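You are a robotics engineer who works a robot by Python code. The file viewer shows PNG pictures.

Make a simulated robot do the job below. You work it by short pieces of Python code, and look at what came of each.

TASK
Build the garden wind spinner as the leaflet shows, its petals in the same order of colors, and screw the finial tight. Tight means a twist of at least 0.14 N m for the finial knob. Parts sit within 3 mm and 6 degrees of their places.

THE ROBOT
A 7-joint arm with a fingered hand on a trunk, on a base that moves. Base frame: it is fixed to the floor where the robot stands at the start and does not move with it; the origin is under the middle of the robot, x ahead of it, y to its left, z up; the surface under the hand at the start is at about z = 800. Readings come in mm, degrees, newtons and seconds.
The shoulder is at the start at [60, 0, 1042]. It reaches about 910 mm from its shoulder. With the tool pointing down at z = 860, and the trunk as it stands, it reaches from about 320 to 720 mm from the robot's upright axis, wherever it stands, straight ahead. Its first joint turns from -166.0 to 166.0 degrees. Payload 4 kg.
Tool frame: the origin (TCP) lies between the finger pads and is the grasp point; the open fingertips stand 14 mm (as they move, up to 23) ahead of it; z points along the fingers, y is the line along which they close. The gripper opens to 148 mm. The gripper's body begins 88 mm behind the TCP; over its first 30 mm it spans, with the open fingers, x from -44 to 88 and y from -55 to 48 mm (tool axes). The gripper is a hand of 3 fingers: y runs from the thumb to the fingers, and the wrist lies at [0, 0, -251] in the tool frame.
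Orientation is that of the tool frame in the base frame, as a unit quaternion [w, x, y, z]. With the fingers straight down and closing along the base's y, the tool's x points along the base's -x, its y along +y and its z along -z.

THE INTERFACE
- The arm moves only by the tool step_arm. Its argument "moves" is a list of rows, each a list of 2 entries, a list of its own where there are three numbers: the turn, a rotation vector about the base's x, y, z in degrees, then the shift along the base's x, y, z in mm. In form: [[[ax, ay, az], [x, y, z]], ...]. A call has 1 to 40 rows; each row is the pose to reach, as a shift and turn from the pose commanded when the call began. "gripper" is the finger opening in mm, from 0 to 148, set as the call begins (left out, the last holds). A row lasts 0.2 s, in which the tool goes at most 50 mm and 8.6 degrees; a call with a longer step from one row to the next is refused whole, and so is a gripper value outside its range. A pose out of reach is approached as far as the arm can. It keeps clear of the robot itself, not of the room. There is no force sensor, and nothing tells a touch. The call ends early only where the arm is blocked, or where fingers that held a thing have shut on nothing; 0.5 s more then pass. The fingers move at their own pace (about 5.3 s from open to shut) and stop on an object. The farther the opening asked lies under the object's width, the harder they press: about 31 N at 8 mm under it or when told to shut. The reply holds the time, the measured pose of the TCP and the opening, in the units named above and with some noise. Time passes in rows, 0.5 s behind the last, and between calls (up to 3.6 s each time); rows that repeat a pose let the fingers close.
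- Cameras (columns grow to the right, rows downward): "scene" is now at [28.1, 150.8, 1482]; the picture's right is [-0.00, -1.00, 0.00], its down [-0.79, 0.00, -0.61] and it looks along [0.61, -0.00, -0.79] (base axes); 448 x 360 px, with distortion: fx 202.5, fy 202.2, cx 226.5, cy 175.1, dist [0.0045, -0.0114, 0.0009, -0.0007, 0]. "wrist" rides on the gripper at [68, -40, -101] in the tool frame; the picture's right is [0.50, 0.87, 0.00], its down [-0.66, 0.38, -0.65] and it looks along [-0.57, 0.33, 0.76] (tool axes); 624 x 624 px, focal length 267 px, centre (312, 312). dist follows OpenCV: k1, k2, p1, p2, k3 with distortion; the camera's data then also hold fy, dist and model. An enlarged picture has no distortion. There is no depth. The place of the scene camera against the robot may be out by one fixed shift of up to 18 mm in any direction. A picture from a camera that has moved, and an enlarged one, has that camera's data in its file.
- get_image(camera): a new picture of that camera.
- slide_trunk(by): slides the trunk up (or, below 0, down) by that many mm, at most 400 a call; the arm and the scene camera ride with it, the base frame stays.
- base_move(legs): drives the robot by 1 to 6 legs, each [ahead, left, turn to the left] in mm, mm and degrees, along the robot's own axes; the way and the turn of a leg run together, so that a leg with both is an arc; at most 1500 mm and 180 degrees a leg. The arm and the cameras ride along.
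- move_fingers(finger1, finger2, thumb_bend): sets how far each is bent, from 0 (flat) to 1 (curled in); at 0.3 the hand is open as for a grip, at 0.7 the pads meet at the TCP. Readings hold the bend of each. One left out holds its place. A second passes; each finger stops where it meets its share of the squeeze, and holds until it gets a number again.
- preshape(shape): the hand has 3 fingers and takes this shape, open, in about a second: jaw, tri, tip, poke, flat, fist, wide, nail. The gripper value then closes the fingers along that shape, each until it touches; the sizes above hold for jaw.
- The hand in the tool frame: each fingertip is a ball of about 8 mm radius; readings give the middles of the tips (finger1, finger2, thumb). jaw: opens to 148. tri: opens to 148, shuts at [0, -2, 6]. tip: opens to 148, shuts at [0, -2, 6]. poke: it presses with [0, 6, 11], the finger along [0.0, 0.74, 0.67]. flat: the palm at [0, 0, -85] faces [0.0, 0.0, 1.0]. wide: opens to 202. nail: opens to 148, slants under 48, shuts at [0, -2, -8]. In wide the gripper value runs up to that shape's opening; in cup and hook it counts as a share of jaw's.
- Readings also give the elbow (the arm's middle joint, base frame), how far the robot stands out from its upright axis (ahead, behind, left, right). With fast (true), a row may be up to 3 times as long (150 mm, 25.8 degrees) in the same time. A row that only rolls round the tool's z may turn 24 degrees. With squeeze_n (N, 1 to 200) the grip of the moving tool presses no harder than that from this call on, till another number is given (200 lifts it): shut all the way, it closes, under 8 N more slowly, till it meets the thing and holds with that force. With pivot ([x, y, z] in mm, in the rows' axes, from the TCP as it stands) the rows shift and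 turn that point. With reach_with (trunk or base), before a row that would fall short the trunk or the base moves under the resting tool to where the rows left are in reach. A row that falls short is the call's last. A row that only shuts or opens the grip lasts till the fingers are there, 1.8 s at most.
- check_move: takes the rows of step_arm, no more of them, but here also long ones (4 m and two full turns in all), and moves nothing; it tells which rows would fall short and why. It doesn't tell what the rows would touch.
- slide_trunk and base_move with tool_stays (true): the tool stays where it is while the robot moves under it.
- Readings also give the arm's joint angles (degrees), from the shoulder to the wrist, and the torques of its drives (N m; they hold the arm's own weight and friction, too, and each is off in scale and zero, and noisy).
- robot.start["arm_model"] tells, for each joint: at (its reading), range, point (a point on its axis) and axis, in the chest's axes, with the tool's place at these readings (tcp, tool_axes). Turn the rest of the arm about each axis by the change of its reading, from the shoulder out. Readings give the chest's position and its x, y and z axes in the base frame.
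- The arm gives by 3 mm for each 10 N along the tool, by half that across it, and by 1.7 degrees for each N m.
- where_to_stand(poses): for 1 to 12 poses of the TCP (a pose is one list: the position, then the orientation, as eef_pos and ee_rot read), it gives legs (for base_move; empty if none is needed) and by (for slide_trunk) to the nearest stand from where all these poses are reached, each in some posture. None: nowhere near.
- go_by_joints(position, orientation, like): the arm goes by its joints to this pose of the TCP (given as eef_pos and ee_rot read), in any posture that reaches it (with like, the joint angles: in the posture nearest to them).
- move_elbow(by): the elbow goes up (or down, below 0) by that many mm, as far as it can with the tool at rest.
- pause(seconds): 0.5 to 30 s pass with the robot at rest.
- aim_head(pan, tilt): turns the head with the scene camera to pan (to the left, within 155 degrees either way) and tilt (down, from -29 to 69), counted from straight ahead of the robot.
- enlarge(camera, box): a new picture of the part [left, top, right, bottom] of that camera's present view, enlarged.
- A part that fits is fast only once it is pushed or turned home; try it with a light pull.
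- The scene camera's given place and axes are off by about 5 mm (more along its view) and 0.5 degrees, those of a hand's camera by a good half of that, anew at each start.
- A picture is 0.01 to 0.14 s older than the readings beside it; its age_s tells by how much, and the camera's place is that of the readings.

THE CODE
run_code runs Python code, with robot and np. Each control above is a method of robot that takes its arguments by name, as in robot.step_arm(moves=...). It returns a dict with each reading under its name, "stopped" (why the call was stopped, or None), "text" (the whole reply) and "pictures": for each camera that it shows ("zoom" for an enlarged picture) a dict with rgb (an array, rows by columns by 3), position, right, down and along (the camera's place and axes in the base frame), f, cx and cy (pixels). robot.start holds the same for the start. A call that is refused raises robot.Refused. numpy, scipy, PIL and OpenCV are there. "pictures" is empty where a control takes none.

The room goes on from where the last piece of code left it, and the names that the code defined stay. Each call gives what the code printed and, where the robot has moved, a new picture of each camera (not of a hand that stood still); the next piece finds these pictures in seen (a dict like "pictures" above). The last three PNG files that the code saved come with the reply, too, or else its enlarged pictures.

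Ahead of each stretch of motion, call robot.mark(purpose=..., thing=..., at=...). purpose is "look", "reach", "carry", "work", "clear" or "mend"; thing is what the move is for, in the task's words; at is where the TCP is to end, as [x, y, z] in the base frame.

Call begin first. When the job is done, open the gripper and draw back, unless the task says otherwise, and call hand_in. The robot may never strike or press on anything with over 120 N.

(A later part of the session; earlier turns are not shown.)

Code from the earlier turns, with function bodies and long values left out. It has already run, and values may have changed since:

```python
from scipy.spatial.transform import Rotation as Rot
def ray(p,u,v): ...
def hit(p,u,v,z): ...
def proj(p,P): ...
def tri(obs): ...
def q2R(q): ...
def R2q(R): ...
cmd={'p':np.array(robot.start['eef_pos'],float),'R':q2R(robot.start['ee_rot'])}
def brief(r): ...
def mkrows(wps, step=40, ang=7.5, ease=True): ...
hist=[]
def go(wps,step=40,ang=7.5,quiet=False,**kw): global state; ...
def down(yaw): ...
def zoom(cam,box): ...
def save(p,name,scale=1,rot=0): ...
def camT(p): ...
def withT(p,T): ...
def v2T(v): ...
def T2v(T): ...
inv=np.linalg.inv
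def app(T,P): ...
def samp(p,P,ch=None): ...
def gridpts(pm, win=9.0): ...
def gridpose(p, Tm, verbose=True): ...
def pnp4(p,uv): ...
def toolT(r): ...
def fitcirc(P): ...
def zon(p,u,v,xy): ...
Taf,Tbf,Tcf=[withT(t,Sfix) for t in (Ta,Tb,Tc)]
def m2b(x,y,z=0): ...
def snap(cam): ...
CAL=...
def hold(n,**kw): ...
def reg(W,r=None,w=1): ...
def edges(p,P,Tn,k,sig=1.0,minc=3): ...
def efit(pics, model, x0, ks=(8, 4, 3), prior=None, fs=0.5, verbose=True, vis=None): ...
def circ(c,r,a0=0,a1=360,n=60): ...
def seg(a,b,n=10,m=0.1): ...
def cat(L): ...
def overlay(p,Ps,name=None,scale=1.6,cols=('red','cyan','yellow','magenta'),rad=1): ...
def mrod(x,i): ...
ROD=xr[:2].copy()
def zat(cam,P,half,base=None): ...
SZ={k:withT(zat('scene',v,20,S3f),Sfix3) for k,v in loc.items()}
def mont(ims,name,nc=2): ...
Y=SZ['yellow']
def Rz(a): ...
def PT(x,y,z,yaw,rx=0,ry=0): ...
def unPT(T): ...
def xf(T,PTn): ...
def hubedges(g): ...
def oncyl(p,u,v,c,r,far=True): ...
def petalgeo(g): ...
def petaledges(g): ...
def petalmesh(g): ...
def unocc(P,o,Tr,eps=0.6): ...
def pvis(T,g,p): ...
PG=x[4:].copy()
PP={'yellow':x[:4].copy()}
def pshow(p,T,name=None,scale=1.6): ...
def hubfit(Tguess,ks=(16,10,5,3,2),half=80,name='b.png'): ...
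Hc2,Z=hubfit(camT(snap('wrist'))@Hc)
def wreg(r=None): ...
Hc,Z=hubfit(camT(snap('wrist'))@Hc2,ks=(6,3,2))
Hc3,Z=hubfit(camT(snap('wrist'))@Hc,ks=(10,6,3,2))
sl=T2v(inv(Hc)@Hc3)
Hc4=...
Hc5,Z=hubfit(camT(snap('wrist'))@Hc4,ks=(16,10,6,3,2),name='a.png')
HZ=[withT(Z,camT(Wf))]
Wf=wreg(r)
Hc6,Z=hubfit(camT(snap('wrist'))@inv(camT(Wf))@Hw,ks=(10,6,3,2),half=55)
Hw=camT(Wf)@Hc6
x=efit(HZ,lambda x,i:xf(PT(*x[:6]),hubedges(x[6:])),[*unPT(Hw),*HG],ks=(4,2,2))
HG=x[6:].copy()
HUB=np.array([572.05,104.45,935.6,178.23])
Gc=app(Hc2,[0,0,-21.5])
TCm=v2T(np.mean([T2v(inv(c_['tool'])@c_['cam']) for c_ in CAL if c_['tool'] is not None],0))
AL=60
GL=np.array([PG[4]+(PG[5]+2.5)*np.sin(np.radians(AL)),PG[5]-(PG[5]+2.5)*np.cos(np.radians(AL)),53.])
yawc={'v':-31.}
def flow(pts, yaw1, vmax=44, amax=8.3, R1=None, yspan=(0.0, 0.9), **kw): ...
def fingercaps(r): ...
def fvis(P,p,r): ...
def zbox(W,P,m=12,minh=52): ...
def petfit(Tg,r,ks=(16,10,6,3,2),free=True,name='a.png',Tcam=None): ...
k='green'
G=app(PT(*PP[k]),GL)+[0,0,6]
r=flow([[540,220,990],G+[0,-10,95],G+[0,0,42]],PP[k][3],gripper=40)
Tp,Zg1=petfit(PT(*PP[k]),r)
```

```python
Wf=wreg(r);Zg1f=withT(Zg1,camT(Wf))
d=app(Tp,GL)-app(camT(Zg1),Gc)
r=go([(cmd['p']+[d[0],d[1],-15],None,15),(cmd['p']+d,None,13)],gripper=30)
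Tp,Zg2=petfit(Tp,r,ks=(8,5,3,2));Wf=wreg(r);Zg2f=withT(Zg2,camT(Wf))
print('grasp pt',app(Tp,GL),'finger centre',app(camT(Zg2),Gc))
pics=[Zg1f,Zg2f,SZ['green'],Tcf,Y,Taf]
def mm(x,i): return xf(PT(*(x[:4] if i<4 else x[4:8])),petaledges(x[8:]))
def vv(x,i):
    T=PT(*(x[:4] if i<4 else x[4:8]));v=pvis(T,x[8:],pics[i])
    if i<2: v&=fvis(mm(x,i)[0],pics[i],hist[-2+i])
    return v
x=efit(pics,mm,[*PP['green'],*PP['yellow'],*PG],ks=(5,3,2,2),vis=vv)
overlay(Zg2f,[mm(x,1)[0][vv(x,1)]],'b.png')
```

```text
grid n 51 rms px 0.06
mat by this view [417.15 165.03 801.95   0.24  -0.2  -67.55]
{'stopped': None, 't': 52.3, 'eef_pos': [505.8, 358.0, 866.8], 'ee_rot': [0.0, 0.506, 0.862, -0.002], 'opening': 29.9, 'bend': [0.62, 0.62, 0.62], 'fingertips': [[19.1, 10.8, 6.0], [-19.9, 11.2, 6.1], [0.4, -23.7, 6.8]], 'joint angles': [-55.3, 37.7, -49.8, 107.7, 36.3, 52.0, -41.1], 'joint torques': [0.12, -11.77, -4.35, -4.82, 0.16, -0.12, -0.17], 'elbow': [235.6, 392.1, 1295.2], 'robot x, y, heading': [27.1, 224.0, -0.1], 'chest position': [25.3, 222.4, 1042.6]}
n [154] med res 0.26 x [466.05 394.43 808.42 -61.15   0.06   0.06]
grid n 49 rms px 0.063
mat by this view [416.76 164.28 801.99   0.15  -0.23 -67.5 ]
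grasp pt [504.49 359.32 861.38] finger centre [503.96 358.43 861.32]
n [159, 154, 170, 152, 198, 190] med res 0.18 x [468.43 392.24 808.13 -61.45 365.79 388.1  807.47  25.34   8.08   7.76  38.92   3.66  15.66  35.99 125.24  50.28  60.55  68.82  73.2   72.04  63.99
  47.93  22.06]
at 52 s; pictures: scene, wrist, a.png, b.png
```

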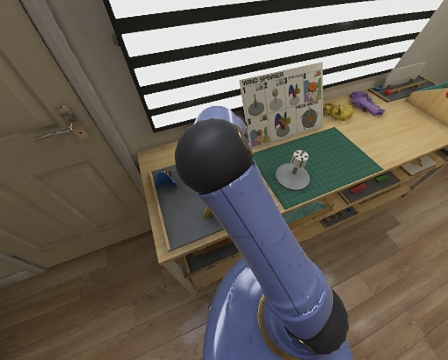

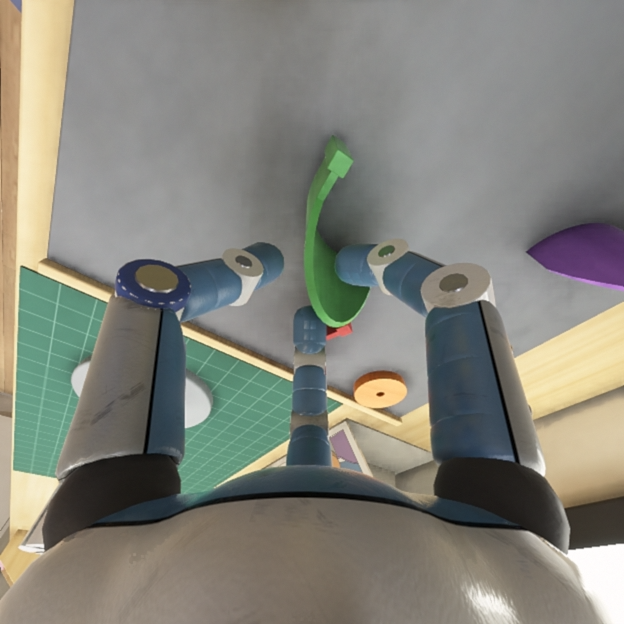

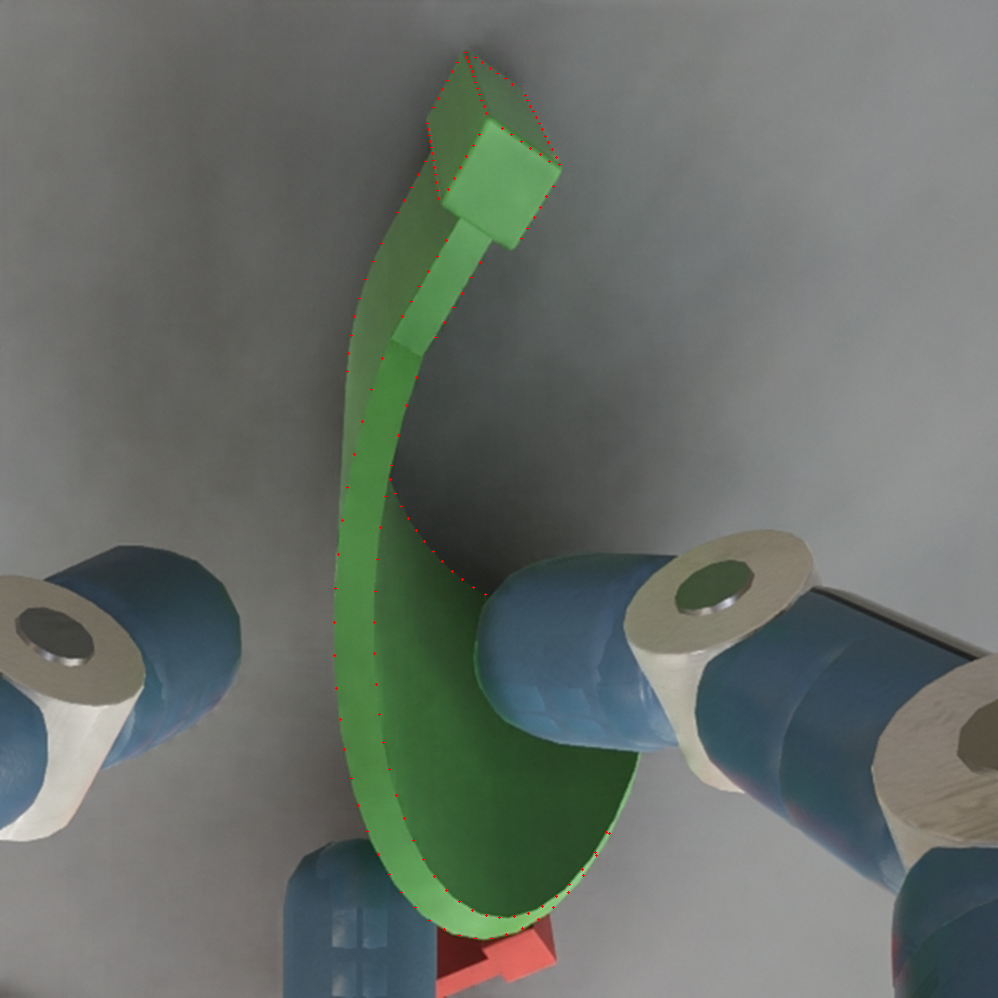

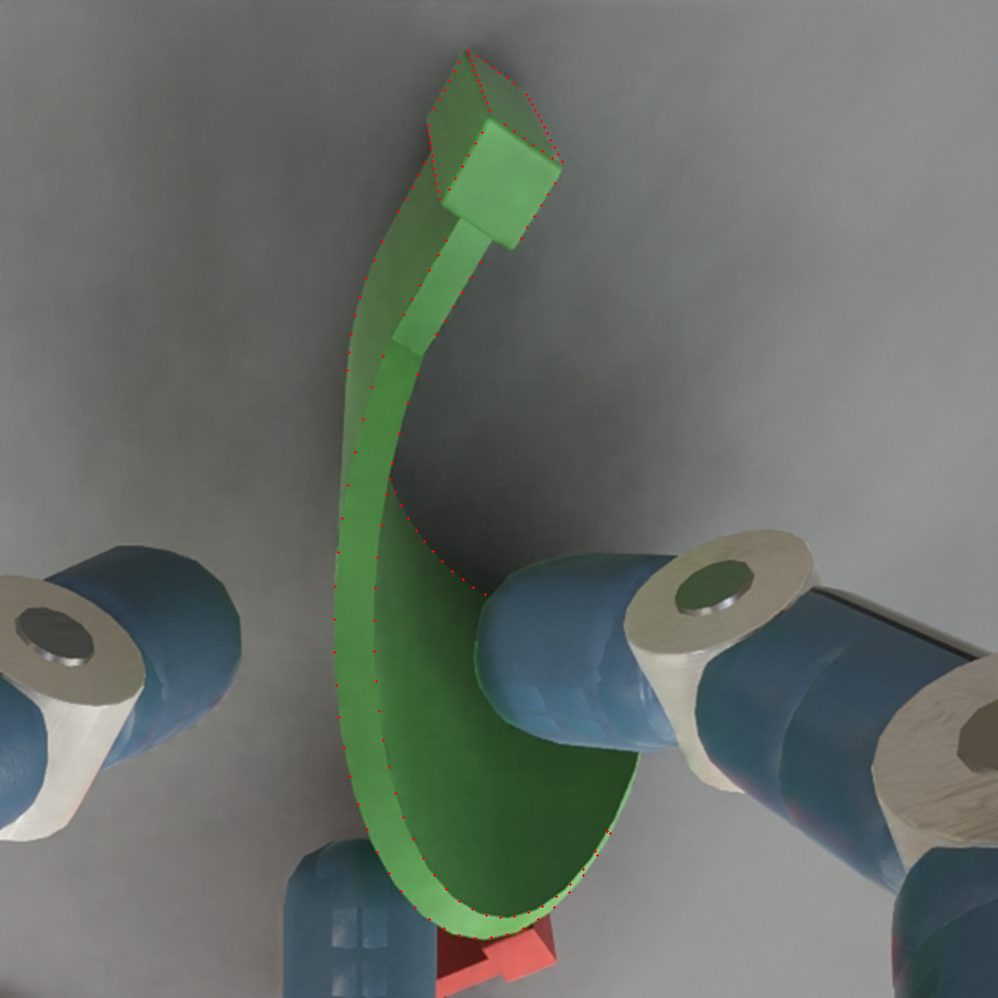

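```python
_pe=petaledges
def petaledges(g):
    bl,bw,h,t=g[:4]
    return cat([_pe(g)]+[seg([bl/2,s*bw/2,h],[bl/2,s*t/2,h],4,.25) for s in (1,-1)])
def mm(x,i):
    T=[PT(*x[0:6]),PT(*x[6:12]),PT(*x[12:16]),PT(*x[12:16]),PT(*x[16:20]),PT(*x[16:20])][i];mm.T=T
    return xf(T,petaledges(x[20:]))
def vv(x,i):
    P=mm(x,i)[0];v=pvis(mm.T,x[20:],pics[i])
    if i<2: v&=fvis(P,pics[i],hist[-2+i])
    return v
x=efit(pics,mm,[*PP['green'],0,0,*PP['green'],0,0,*PP['green'],*PP['yellow'],*PG],ks=(8,5,3,2,2),vis=vv)
PG=x[20:].copy()
d=app(Tp,GL)-app(camT(Zg2),Gc);d[2]=0
r=go([(cmd['p']+d,None)]*3,gripper=0,squeeze_n=15)
Tp2,Z=petfit(Tp,r,ks=(24,16,10,6,3,2))
```

```text
n [174, 162, 179, 160, 208, 198] med res 0.13 x [468.31 392.2  808.14 -60.93  -0.11   0.12 468.25 392.16 808.22 -60.91  -0.1    0.12 468.62 392.45 807.35 -60.91 365.58 388.01 807.56  25.55   7.69
   7.84  39.16   3.67  16.06  36.   124.73  50.49  60.69  68.8   73.03  71.82  63.79  47.84  21.74]
{'stopped': None, 't': 53.4, 'eef_pos': [505.0, 358.7, 867.8], 'ee_rot': [-0.001, 0.506, 0.862, -0.001], 'opening': 3.2, 'bend': [0.68, 0.68, 0.7], 'fingertips': [[9.9, 6.3, 6.1], [-10.4, 5.3, 5.6], [-0.4, -8.2, 5.7]], 'joint angles': [-55.4, 37.7, -49.9, 107.6, 36.2, 52.1, -40.9], 'joint torques': [-0.46, -12.42, -4.75, -4.54, 0.06, -0.05, -0.13], 'elbow': [231.4, 393.5, 1295.4], 'robot x, y, heading': [27.1, 224.0, -0.1], 'chest position': [25.4, 222.4, 1042.6]}
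n [156] med res 0.24 x [467.42 396.62 807.23 -62.1    0.13  -0.01]
at 53 s; pictures: scene, wrist, a.png
```

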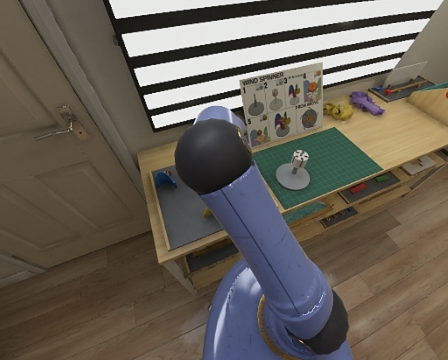

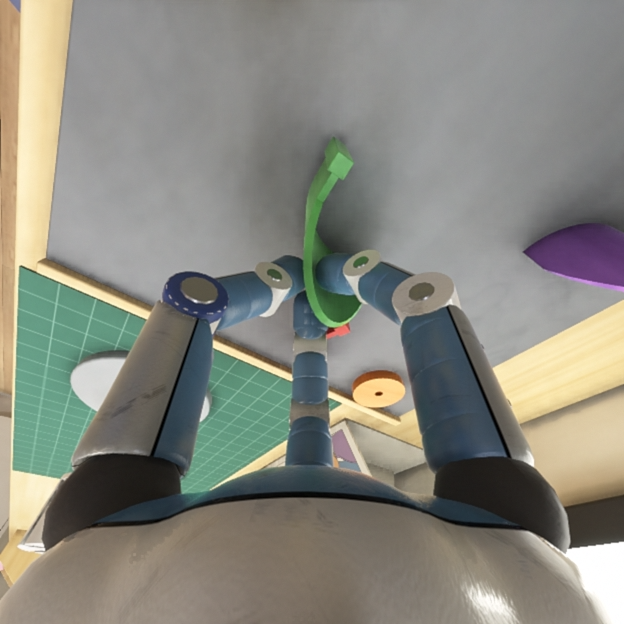

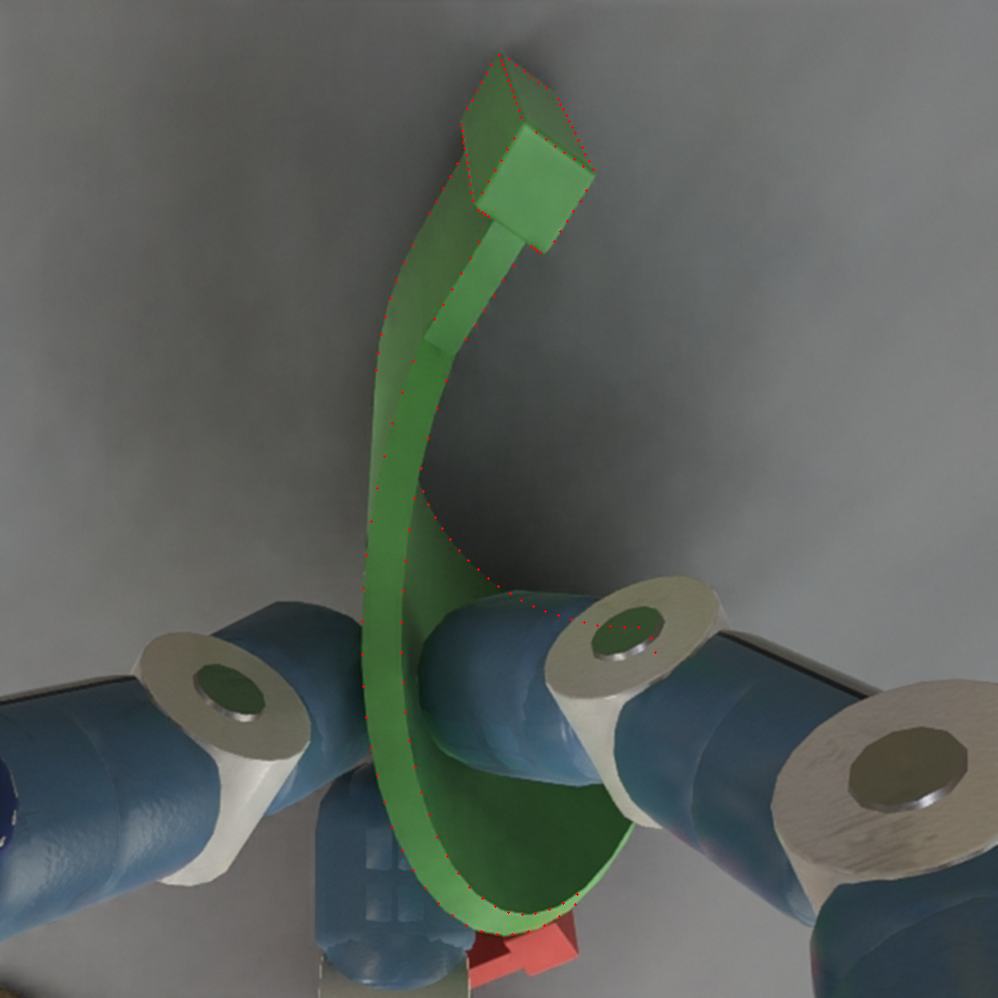

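```python
Zt=withT(Z,TCm);Wt=withT(seen['wrist'],TCm);dd=np.array([.866,.5,0]);nn=np.array([.5,-.866,0])
for p_,u,v in [(Zt,628/1.6,630/1.6),(Zt,908/1.6,770/1.6)]:
    o,dr=ray(p_,u,v);P=o+dr*(9-o@nn)/(dr@nn);print(P@dd,P[2])
Pc=inv(camT(Z))@Tp2
robot.mark(purpose='carry',thing='green petal',at=[621,88,956])
r=go([(cmd['p'],None)]*2+[(cmd['p']+[0,0,8],None,4),(cmd['p']+[0,0,40],None,16)])
Tp3,Z=petfit(camT(snap('wrist'))@Pc,r,ks=(24,16,10,6,3,2));print(T2v(inv(Pc)@inv(camT(Z))@Tp3));Pc=inv(camT(Z))@Tp3
```

```text
28.125622501914894 -5.1579721670431695
43.335370646241124 -36.33655003311431
{'stopped': None, 't': 55.0, 'eef_pos': [505.4, 357.0, 908.3], 'ee_rot': [0.0, 0.506, 0.863, -0.001], 'opening': 2.9, 'bend': [0.69, 0.71, 0.71], 'fingertips': [[7.8, 5.9, 6.2], [-7.2, 2.6, 3.5], [-0.3, -5.3, 4.9]], 'joint angles': [-58.2, 34.0, -54.0, 105.9, 32.6, 57.1, -38.5], 'joint torques': [-0.54, -11.14, -4.64, -5.09, 0.02, -0.01, -0.1], 'elbow': [216.3, 384.3, 1307.2], 'robot x, y, heading': [27.1, 224.0, -0.1], 'chest position': [24.9, 223.2, 1041.8]}
n [164] med res 0.3 x [469.08 390.29 847.19 -62.89  -1.04  -3.14]
[ 2.86  0.47 -0.74 -1.28 -3.22 -0.84]
at 55 s; pictures: scene, wrist, a.png
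```

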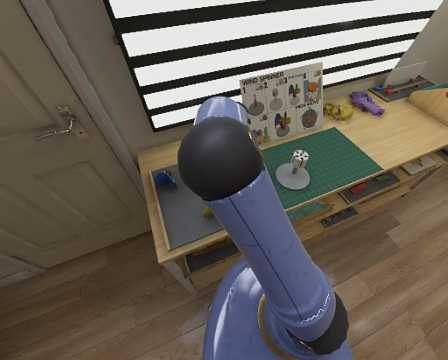

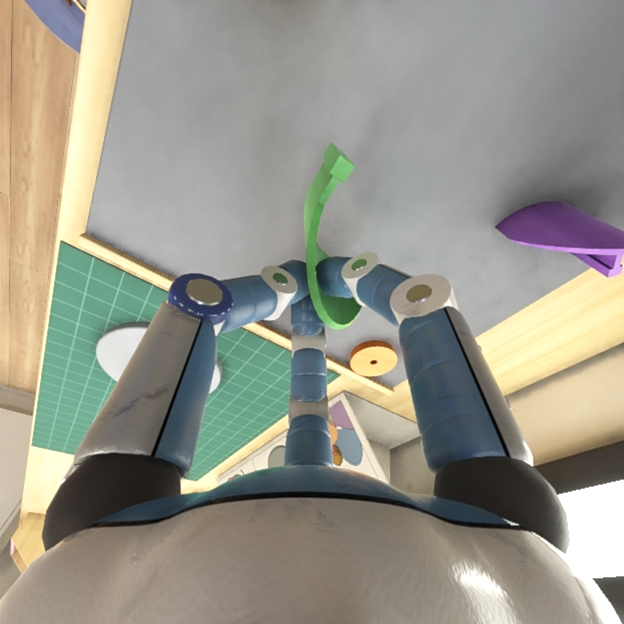

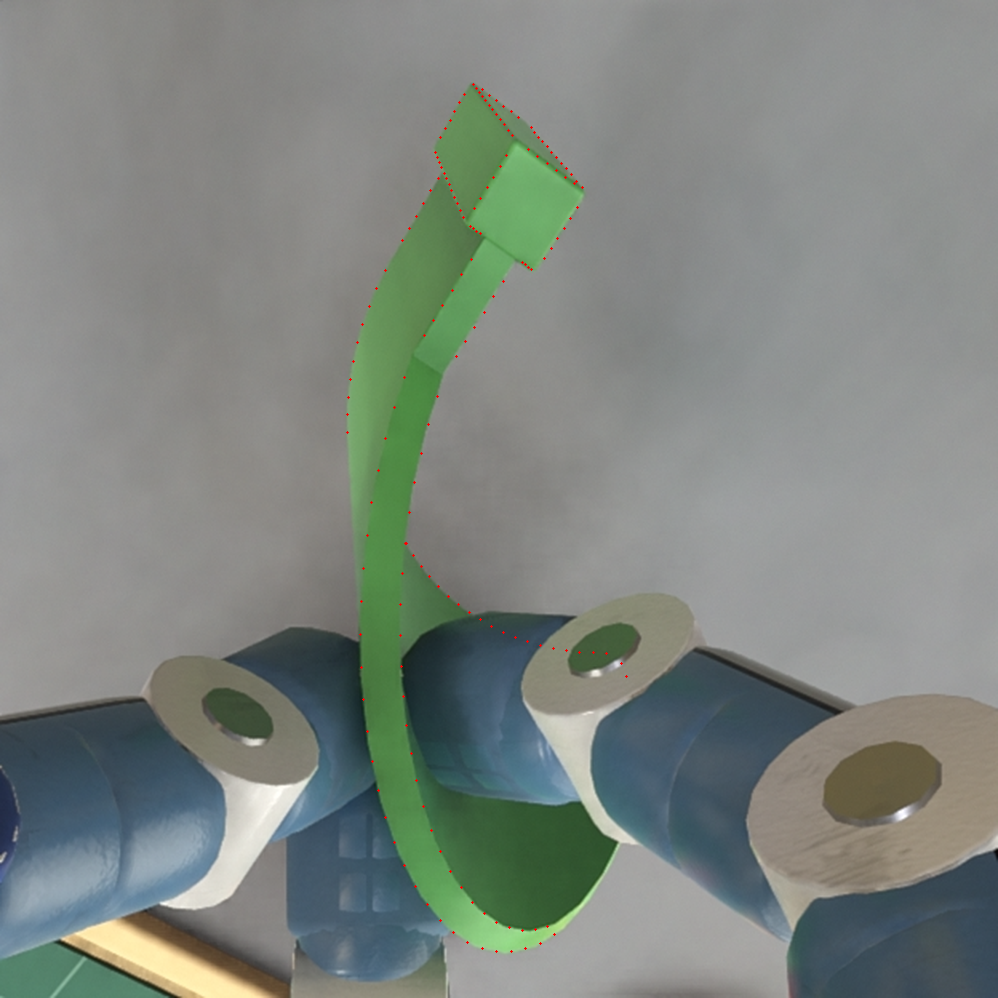

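```python
def fingercaps(r):
    C=[]
    for t in r['fingertips']:
        t=np.array(t);d=np.r_[t[:2]/np.linalg.norm(t[:2]),0];z=np.array([0,0,1.]);rr_=np.linalg.norm(t[:2]);f=np.clip((rr_-10)/70,0,1)
        j2=t+(16.5-9*f)*d-(11+7*f)*z;j1=j2+(15-30*f)*d-31*z
        C+=[(t,j2,10.5),(j2,j2,12.5),(j2,j1,11.5),(j1,j1,14.5),(j1,32*d-90*z,13)]
    return C
def cmdT():
    T=np.eye(4);T[:3,:3]=cmd['R'].as_matrix();T[:3,3]=cmd['p'];return T
def wp(T,step=None): return (T[:3,3],Rot.from_matrix(T[:3,:3]))+((step,) if step else ())
SL=dict(red=0,yellow=1,green=2,blue=3,purple=4)
placed=[]
def slotT(H,k,dz): return H@PT(0,0,0,72*SL[k])@PT(17,0,dz,0)
def hubvis(H,Z,r,Tp):
    P=app(H,hubedges(HG)[0]);v=fvis(P,Z,r);M=petalmesh(PG+np.r_[1,1,0.3,1,np.zeros(11)])
    for T in ([Tp] if Tp is not None else [])+[slotT(H,k,-39.6) for k in placed]:
        v&=unocc(app(inv(T),P),app(inv(T),Z['position']),M)
    o=Z['position'];d=P-o
    for zz in np.linspace(3,24,8):
        c_=app(H,[0,0,zz]);t=np.clip(((c_-o)@d.T)/(d*d).sum(1),0,1);v&=np.linalg.norm(o+t[:,None]*d-c_,axis=1)>4.3
    return v
def measure(k,r,Pc,ksp=(10,6,3,2),ksh=(10,6,3,2),name='a.png'):
    global HUB
    Wf=wreg(r);Tc=camT(Wf)
    Tp,Z=petfit(Tc@Pc,r,ks=ksp,name=None,Tcam=Tc)
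    H=PT(*HUB);Zh=withT(zbox(Wf,app(H,hubedges(HG)[0])),Tc)
    x=efit([Zh],lambda x,i:xf(PT(*x),hubedges(HG)),HUB,ks=ksh,vis=lambda x,i:hubvis(PT(*x),Zh,r,Tp),prior=lambda x:np.array([(x[2]-935.6)*3]))
    HUB=x.copy();H=PT(*x)
    E=app(Tp,petaledges(PG)[0]);Pv=E[pvis(Tp,PG,Z)&fvis(E,Z,r)];Hv=app(H,hubedges(HG)[0])[hubvis(H,Zh,r,Tp)]
    if name: mont([overlay(Z,[Pv],None,1.2),overlay(Zh,[Pv,Hv],None,1.2)],name)
    rel=inv(slotT(H,k,0))@Tp;print('petal in slot frame',unPT(rel))
    return H,Tp,inv(Tc)@Tp
k='green'
Tt=slotT(PT(*HUB),k,6)@inv(Pc)@inv(TCm);p=Tt[:3,3];print(p)
r=flow([cmd['p']+[0,-5,90],[590,200,1045],p+[0,5,45],p],-36,R1=Rot.from_matrix(Tt[:3,:3]),vmax=40)
H,Tp,Pc2=measure(k,r,Pc,ksp=(24,16,10,6,3,2));print('slip',T2v(inv(Pc)@Pc2))
```

```text
[634.71  75.83 999.72]
{'stopped': None, 't': 57.8, 'eef_pos': [633.1, 73.5, 1001.7], 'ee_rot': [-0.024, 0.305, 0.952, 0.018], 'opening': 2.9, 'bend': [0.69, 0.71, 0.71], 'fingertips': [[7.8, 5.9, 6.2], [-7.2, 2.6, 3.5], [-0.3, -5.3, 4.9]], 'joint angles': [-3.6, 48.8, -44.9, 55.7, 33.4, 89.2, -86.3], 'joint torques': [-0.56, -17.34, -4.67, -5.42, 0.03, -0.08, -0.17], 'elbow': [355.2, 216.4, 1242.6], 'robot x, y, heading': [27.1, 224.0, -0.1], 'chest position': [24.9, 223.0, 1041.5]}
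grid n 116 rms px 0.056
mat by this view [419.9  163.44 801.96   0.31  -0.1  -67.55]
n [162] med res 0.25 x [584.42  90.26 944.2  -38.18  -0.55  -0.16]
n [171] med res 0.33 x [571.9  104.51 935.79 178.25]
petal in slot frame [ 1.62 -3.6   8.41 -0.43 -0.55 -0.16]
slip [ 0.24  0.14 -0.15 -0.15 -0.5  -0.52]
at 58 s; pictures: scene, wrist, a.png
```

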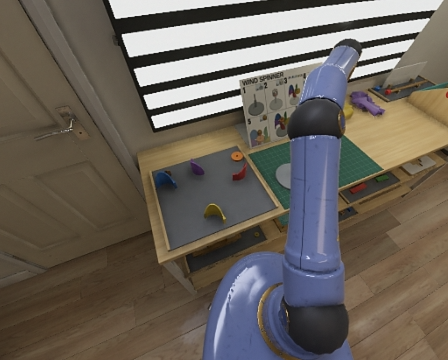

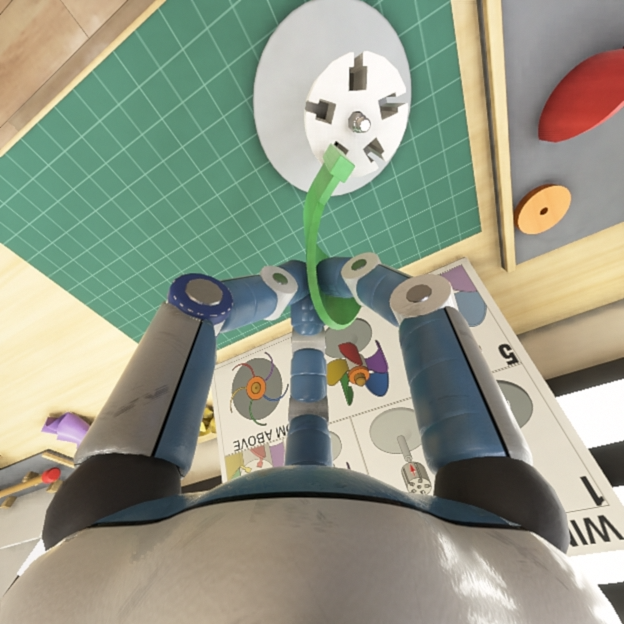

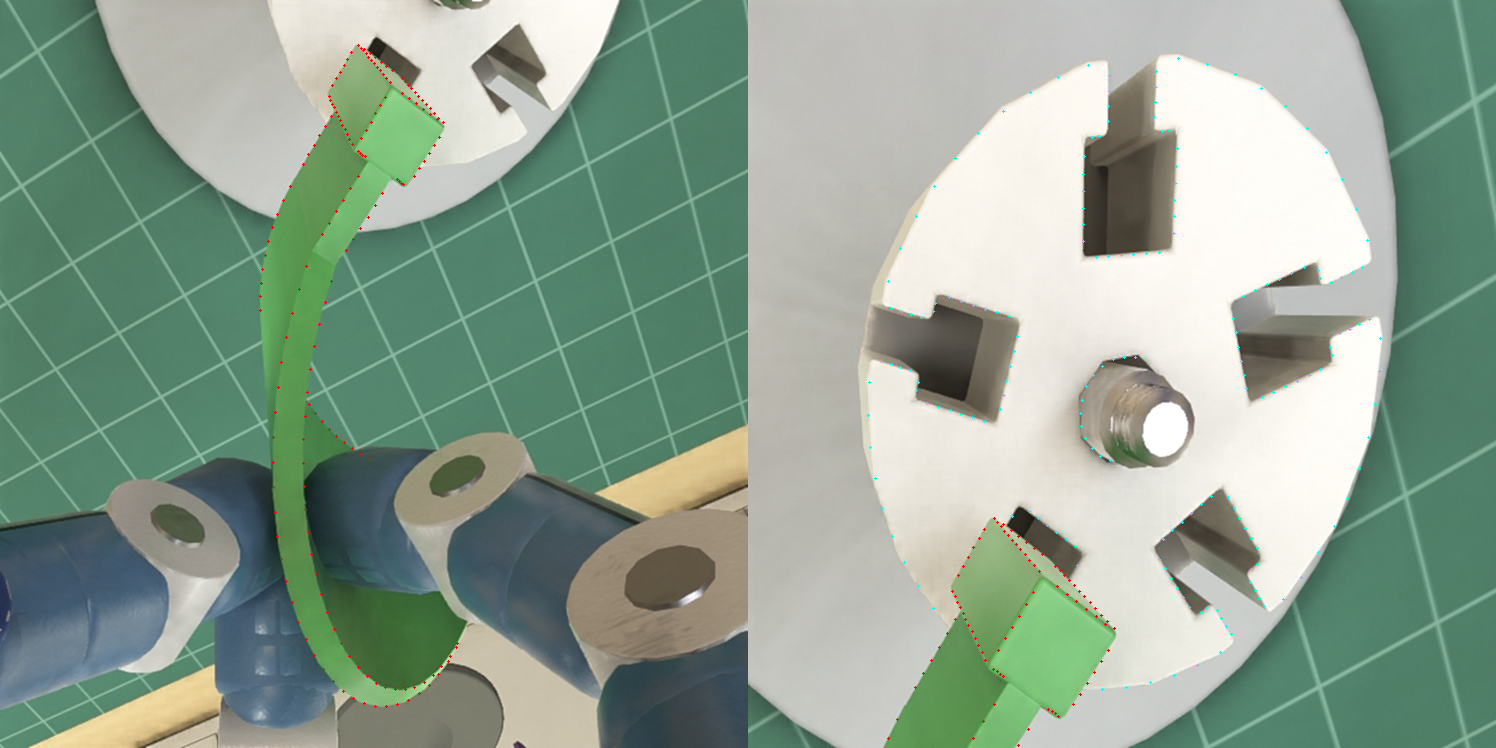

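```python
def corr(H,Tp,k,dz): return slotT(H,k,dz)@inv(Tp)@cmdT()
Pc=Pc2
r=go([wp(corr(H,Tp,k,3),3)])
H,Tp,Pc2=measure(k,r,Pc);print('slip',T2v(inv(Pc)@Pc2),cmd['p'])
```

```text
{'stopped': None, 't': 58.6, 'eef_pos': [635.3, 77.3, 996.7], 'ee_rot': [-0.022, 0.301, 0.953, 0.023], 'opening': 2.6, 'bend': [0.69, 0.71, 0.71], 'fingertips': [[7.6, 4.3, 4.5], [-7.1, 2.0, 3.4], [0.1, -7.4, 5.3]], 'joint angles': [-4.0, 48.8, -44.4, 56.7, 33.7, 88.0, -86.7], 'joint torques': [-0.41, -17.54, -4.57, -5.3, 0.11, -0.05, -0.11], 'elbow': [357.1, 217.9, 1241.3], 'robot x, y, heading': [27.1, 224.0, -0.1], 'chest position': [24.8, 223.2, 1041.5]}
grid n 118 rms px 0.056
mat by this view [419.9  165.06 800.79   0.32  -0.16 -67.54]
n [157] med res 0.32 x [587.54  95.13 938.15 -37.56   1.14  -0.4 ]
n [177] med res 0.3 x [571.86 104.47 935.88 178.26]
petal in slot frame [ 1.11  2.21  2.27  0.18  1.14 -0.4 ]
slip [ 0.19  0.58 -0.48  1.03 -0.08  0.12] [635.54  79.53 994.36]
at 59 s; pictures: scene, wrist, a.png
```

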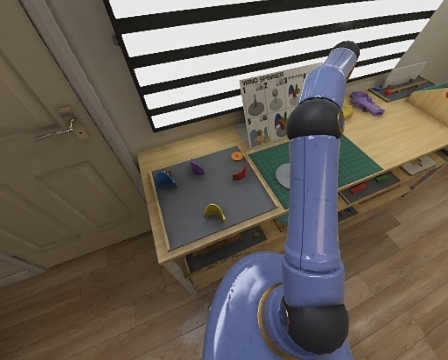

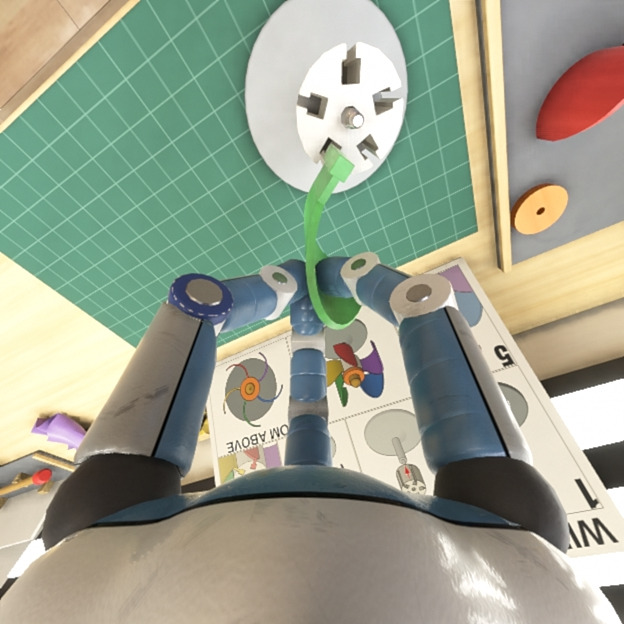

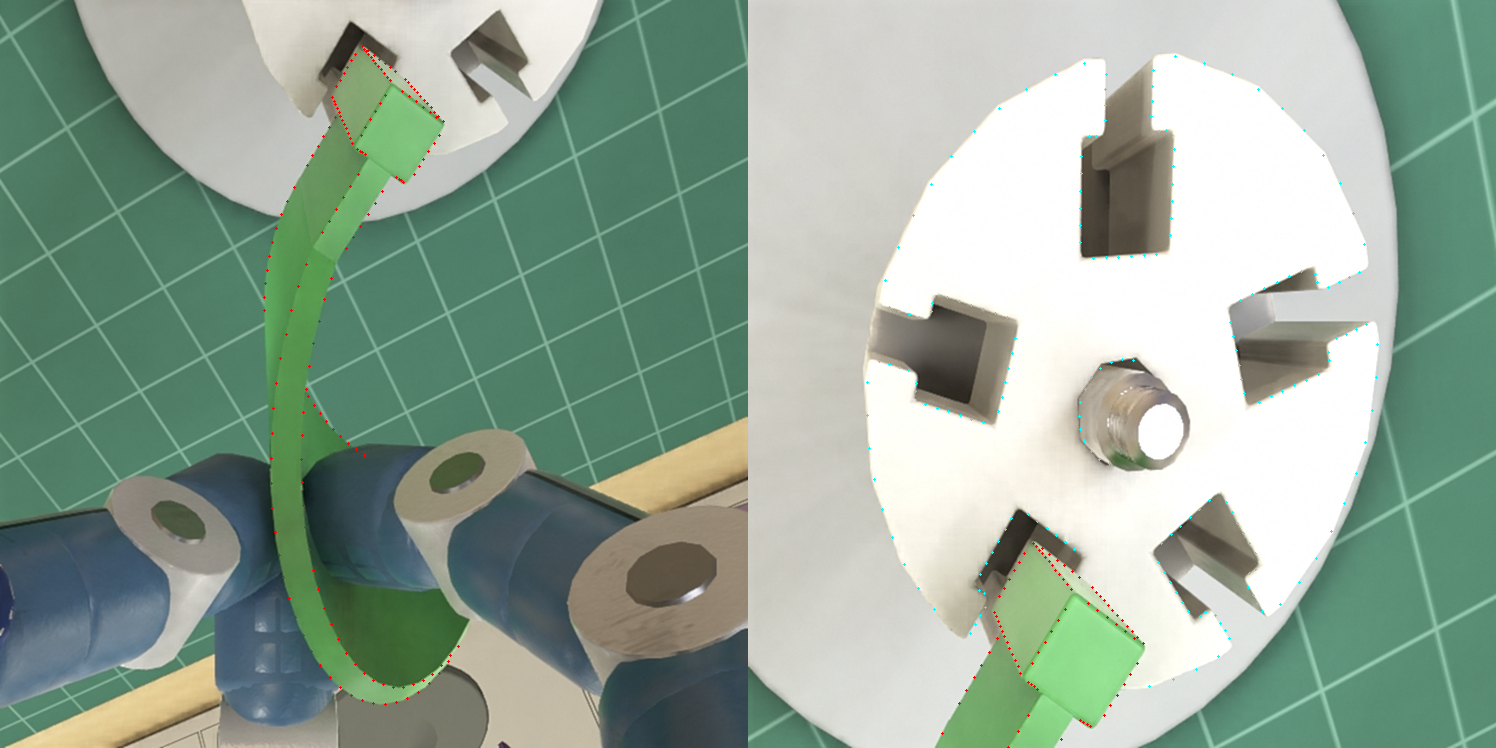

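```python
def measure(k,r,Pc,ksp=(10,6,3,2),ksh=(10,6,3,2),name='a.png'):
    global HUB
    Wf=wreg(r);Tc=camT(Wf)
    Tp,Z=petfit(Tc@Pc,r,ks=ksp,name=None,Tcam=Tc)
    H=PT(*HUB);E=petaledges(PG);Zh=withT(zbox(Wf,np.r_[app(H,hubedges(HG)[0]),app(Tp,[[6,0,39]])],m=6),Tc)
    x=efit([Zh],lambda x,i:xf(PT(*x),hubedges(HG)),HUB,ks=ksh,vis=lambda x,i:hubvis(PT(*x),Zh,r,Tp),prior=lambda x:np.array([(x[2]-935.6)*3]))
    HUB=x.copy();H=PT(*x)
    def v(x,i):
        P=app(PT(*x),E[0]);Ph=app(inv(H),P)
        return pvis(PT(*x),PG,Z)&fvis(P,Z,r)&~((Ph[:,2]<0)&(np.hypot(Ph[:,0],Ph[:,1])<34))
    x=efit([Z,Zh],lambda x,i:xf(PT(*x),E),unPT(Tp),ks=(5,3,2),vis=v);Tp=PT(*x)
    Pv=app(Tp,E[0])[v(x,0)];Hv=app(H,hubedges(HG)[0])[hubvis(H,Zh,r,Tp)]
    if name: mont([overlay(Z,[Pv],None,1.2),overlay(Zh,[Pv,Hv],None,1.2)],name)
    rel=inv(slotT(H,k,0))@Tp;print('petal in slot frame',unPT(rel))
    Tt=Tc@inv(TCm);print('tool-cmd',Tt[:3,3]-cmd['p'],np.degrees((Rot.from_matrix(Tt[:3,:3])*cmd['R'].inv()).as_rotvec()),'slip',T2v(inv(Pc)@inv(Tc)@Tp))
    measure.Z=Z;measure.Zh=Zh
    return H,Tp,inv(Tc)@Tp
H,Tp,Pc=measure(k,r,Pc2,name='b.png')
r=go([wp(corr(H,Tp,k,2.5))]*2)
H,Tp,Pc=measure(k,r,Pc)
```

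```text
grid n 118 rms px 0.056
mat by this view [419.9  165.06 800.79   0.32  -0.16 -67.54]
n [159] med res 0.35 x [587.51  95.11 938.18 -37.52   1.12  -0.36]
n [179] med res 0.37 x [571.86 104.48 935.83 178.26]
n [159, 73] med res 0.4 x [587.47  95.13 938.17 -37.4    1.1   -0.2 ]
petal in slot frame [ 1.07  2.15  2.34  0.34  1.1  -0.2 ]
tool-cmd [ 0.61 -2.73  2.45] [-0.21  0.19  0.17] slip [-0.05 -0.04  0.02 -0.05  0.2   0.16]
{'stopped': None, 't': 59.2, 'eef_pos': [635.9, 78.3, 995.6], 'ee_rot': [-0.03, 0.305, 0.952, 0.015], 'opening': 2.6, 'bend': [0.69, 0.71, 0.71], 'fingertips': [[7.6, 4.3, 4.5], [-7.1, 2.0, 3.4], [0.1, -7.4, 5.3]], 'joint angles': [-4.0, 49.4, -44.6, 55.9, 33.3, 88.9, -85.8], 'joint torques': [0.03, -16.72, -4.3, -5.61, 0.09, 0.02, -0.15], 'elbow': [356.0, 219.4, 1240.7], 'robot x, y, heading': [27.1, 224.0, -0.1], 'chest position': [24.9, 223.0, 1041.5]}
grid n 113 rms px 0.057
mat by this view [418.44 163.09 803.12   0.18  -0.09 -67.5 ]
n [162] med res 0.32 x [585.81  95.17 937.77 -38.02   0.11   0.15]
n [176] med res 0.37 x [571.87 104.47 935.89 178.25]
n [163, 75] med res 0.4 x [585.76  95.17 937.78 -37.92   0.07   0.3 ]
petal in slot frame [-0.32  1.15  1.89 -0.17  0.07  0.3 ]
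tool-cmd [ 1.19 -1.99  1.72] [ 0.04  0.37 -0.01] slip [ 0.02  0.   -0.03 -0.02  0.02  0.  ]
at 59 s; pictures: scene, wrist, b.png, a.png
```

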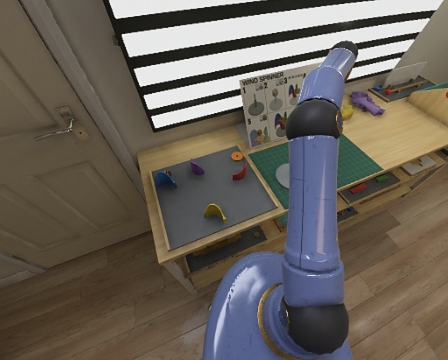

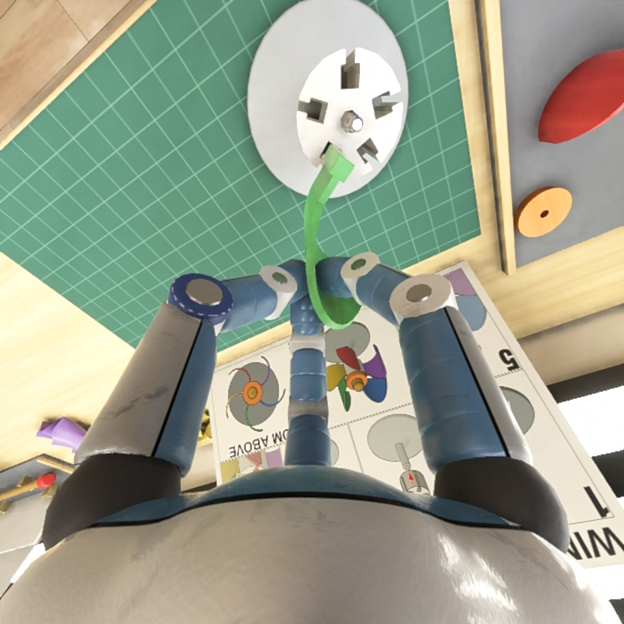

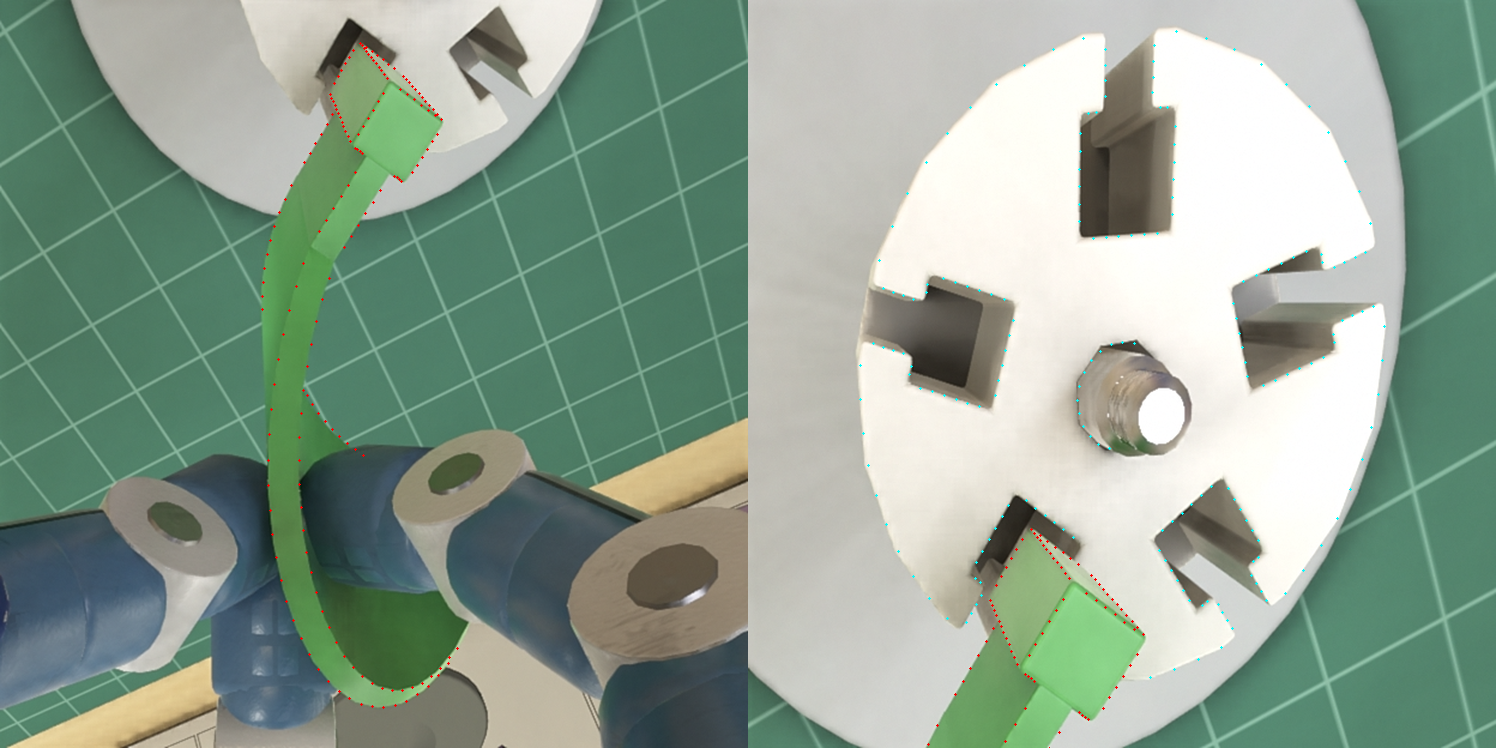

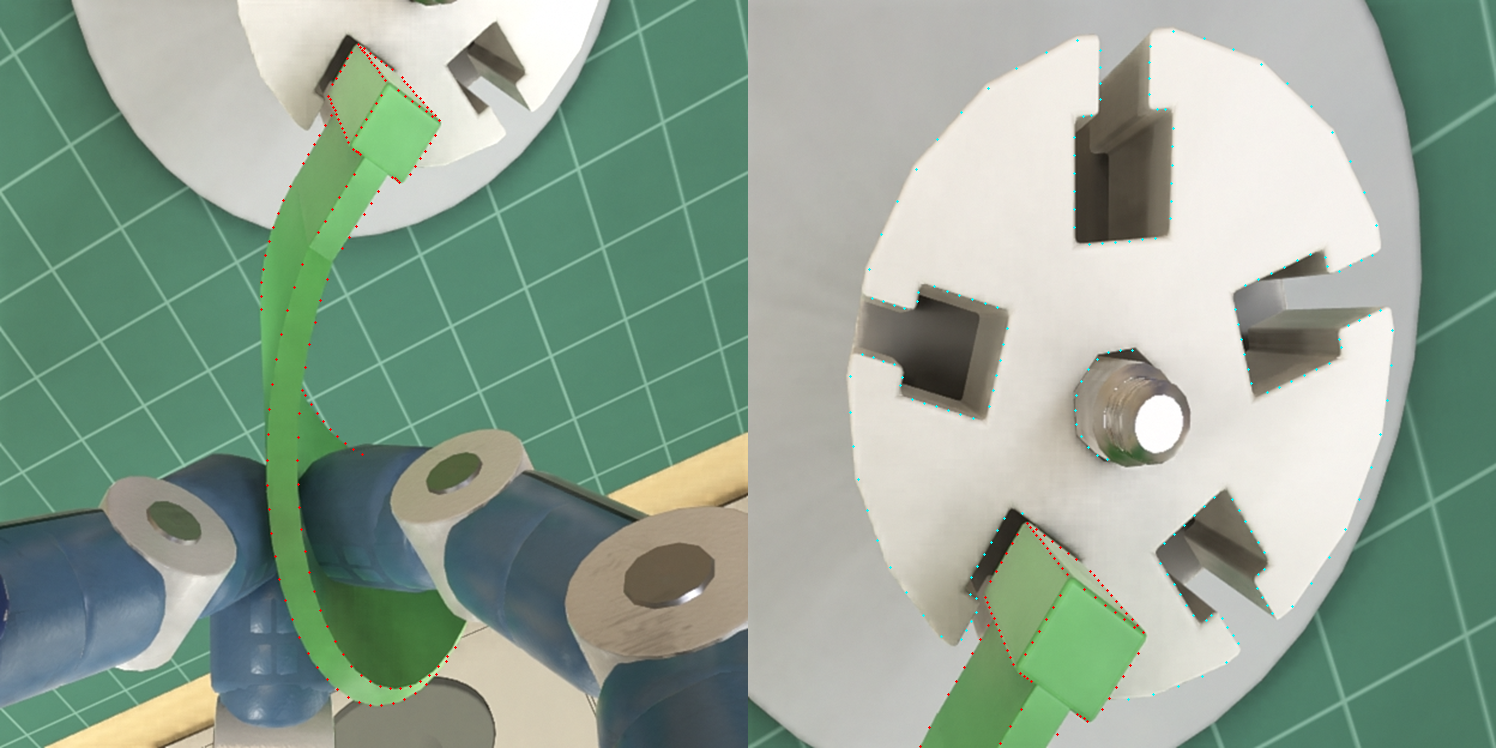

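```python
def shift(H,Tp,k,dz): return cmd['p']+slotT(H,k,dz)[:3,3]-Tp[:3,3]
def relp(H,Tp,k): return unPT(inv(slotT(H,k,0))@Tp)
r=go([(shift(H,Tp,k,1.2),None)])
H,Tp,Pc=measure(k,r,Pc,name='b.png');e=relp(H,Tp,k)
if abs(e[0])<0.45 and abs(e[1])<0.35:
    r=go([(shift(H,Tp,k,-5),None,2)])
    H,Tp,Pc=measure(k,r,Pc,ksp=(16,10,6,3,2))
```

```text
{'stopped': None, 't': 59.6, 'eef_pos': [633.5, 77.0, 995.3], 'ee_rot': [-0.03, 0.305, 0.952, 0.016], 'opening': 2.6, 'bend': [0.69, 0.71, 0.71], 'fingertips': [[7.6, 4.3, 4.5], [-7.1, 2.0, 3.4], [0.1, -7.4, 5.3]], 'joint angles': [-4.0, 49.3, -44.6, 56.3, 33.2, 88.6, -86.0], 'joint torques': [-0.41, -17.39, -4.26, -5.25, 0.09, -0.07, -0.17], 'elbow': [356.0, 219.4, 1240.7], 'robot x, y, heading': [27.1, 224.0, -0.1], 'chest position': [24.7, 223.1, 1041.5]}
grid n 112 rms px 0.057
mat by this view [419.75 164.61 802.     0.35  -0.2  -67.57]
n [158] med res 0.3 x [584.65  94.07 936.44 -38.12   0.2    0.05]
n [158] med res 0.27 x [571.9  104.48 935.83 178.25]
n [162, 70] med res 0.37 x [584.6   94.07 936.45 -38.     0.16   0.21]
petal in slot frame [-0.58 -0.46  0.62 -0.25  0.16  0.21]
tool-cmd [ 0.43 -2.04  1.08] [ 0.06  0.38 -0.02] slip [ 0.03  0.05 -0.02  0.08 -0.12 -0.07]
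at 60 s; pictures: scene, wrist, b.png
```

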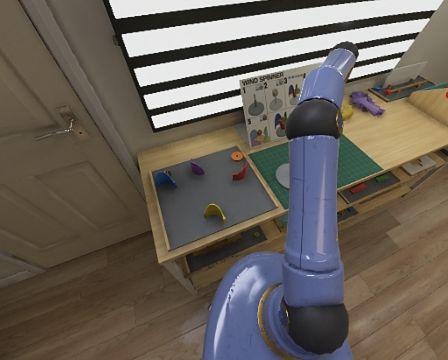

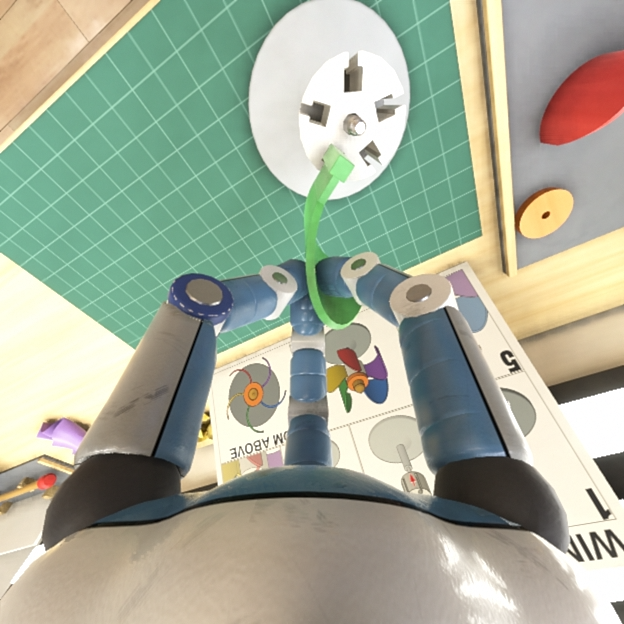

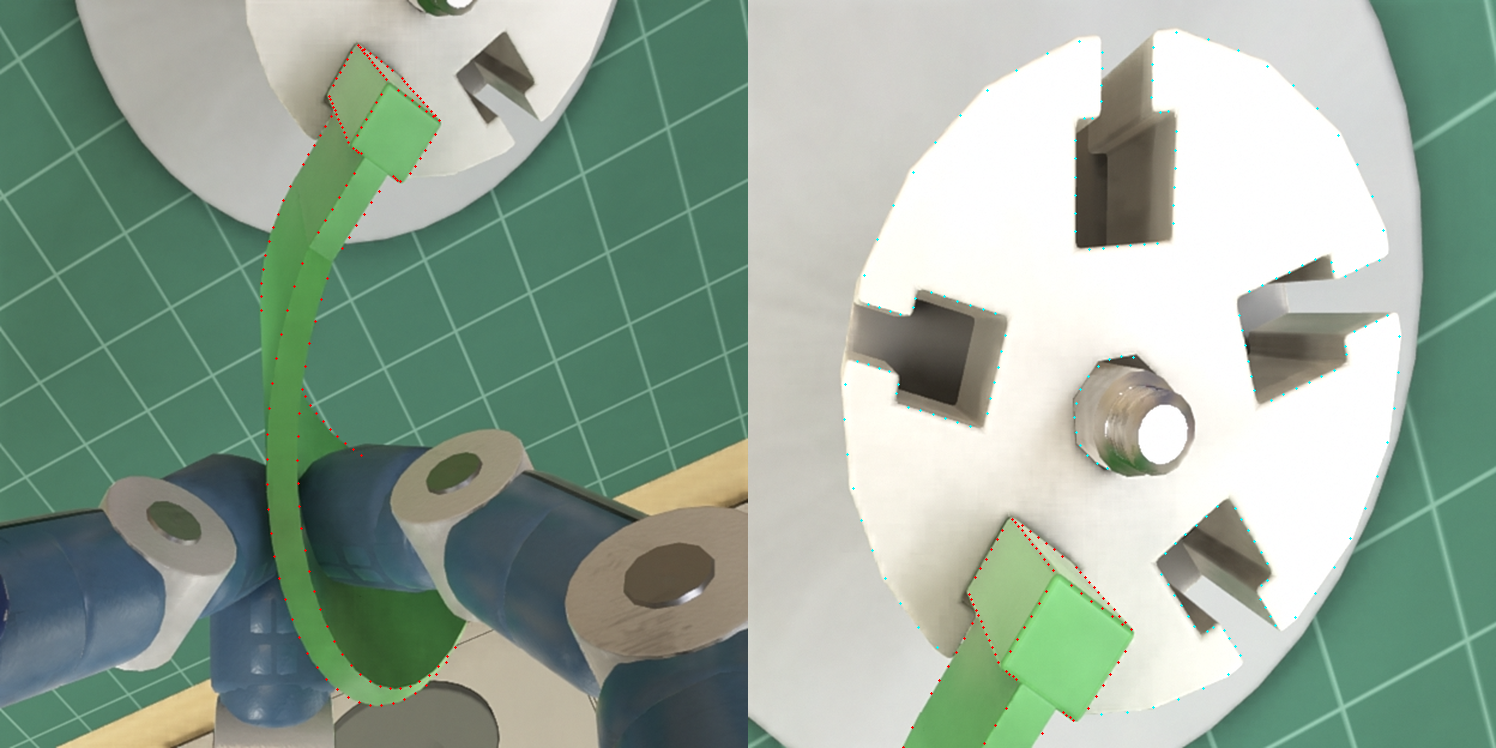

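```python
r=go([(shift(H,Tp,k,0.7),None),(shift(H,Tp,k,-5),None,1.5)])
H,Tp,Pc=measure(k,r,Pc,ksp=(24,16,10,6,3,2))
```

```text
{'stopped': None, 't': 60.9, 'eef_pos': [637.3, 78.0, 987.7], 'ee_rot': [-0.03, 0.305, 0.952, 0.015], 'opening': 2.6, 'bend': [0.69, 0.71, 0.71], 'fingertips': [[7.6, 4.3, 4.5], [-7.1, 2.0, 3.4], [0.1, -7.4, 5.3]], 'joint angles': [-4.1, 49.7, -44.4, 56.7, 33.3, 87.9, -86.0], 'joint torques': [-0.34, -17.15, -4.28, -5.3, 0.13, -0.06, -0.18], 'elbow': [357.6, 221.4, 1239.5], 'robot x, y, heading': [27.1, 224.0, -0.1], 'chest position': [24.8, 223.1, 1041.5]}
grid n 111 rms px 0.057
mat by this view [417.95 164.06 802.18   0.23  -0.1  -67.45]
n [158] med res 0.3 x [585.45  94.47 930.95 -37.65  -0.54   0.39]
n [173] med res 0.41 x [571.92 104.51 935.82 178.37]
n [145, 55] med res 0.38 x [585.4   94.41 930.96 -37.52  -0.64   0.55]
petal in slot frame [-0.16  0.23 -4.87  0.11 -0.64  0.55]
tool-cmd [ 1.33 -0.92  0.71] [0.04 0.39 0.  ] slip [-0.19 -1.09  0.5  -0.79  0.35  0.46]
at 61 s; pictures: scene, wrist, a.png
```

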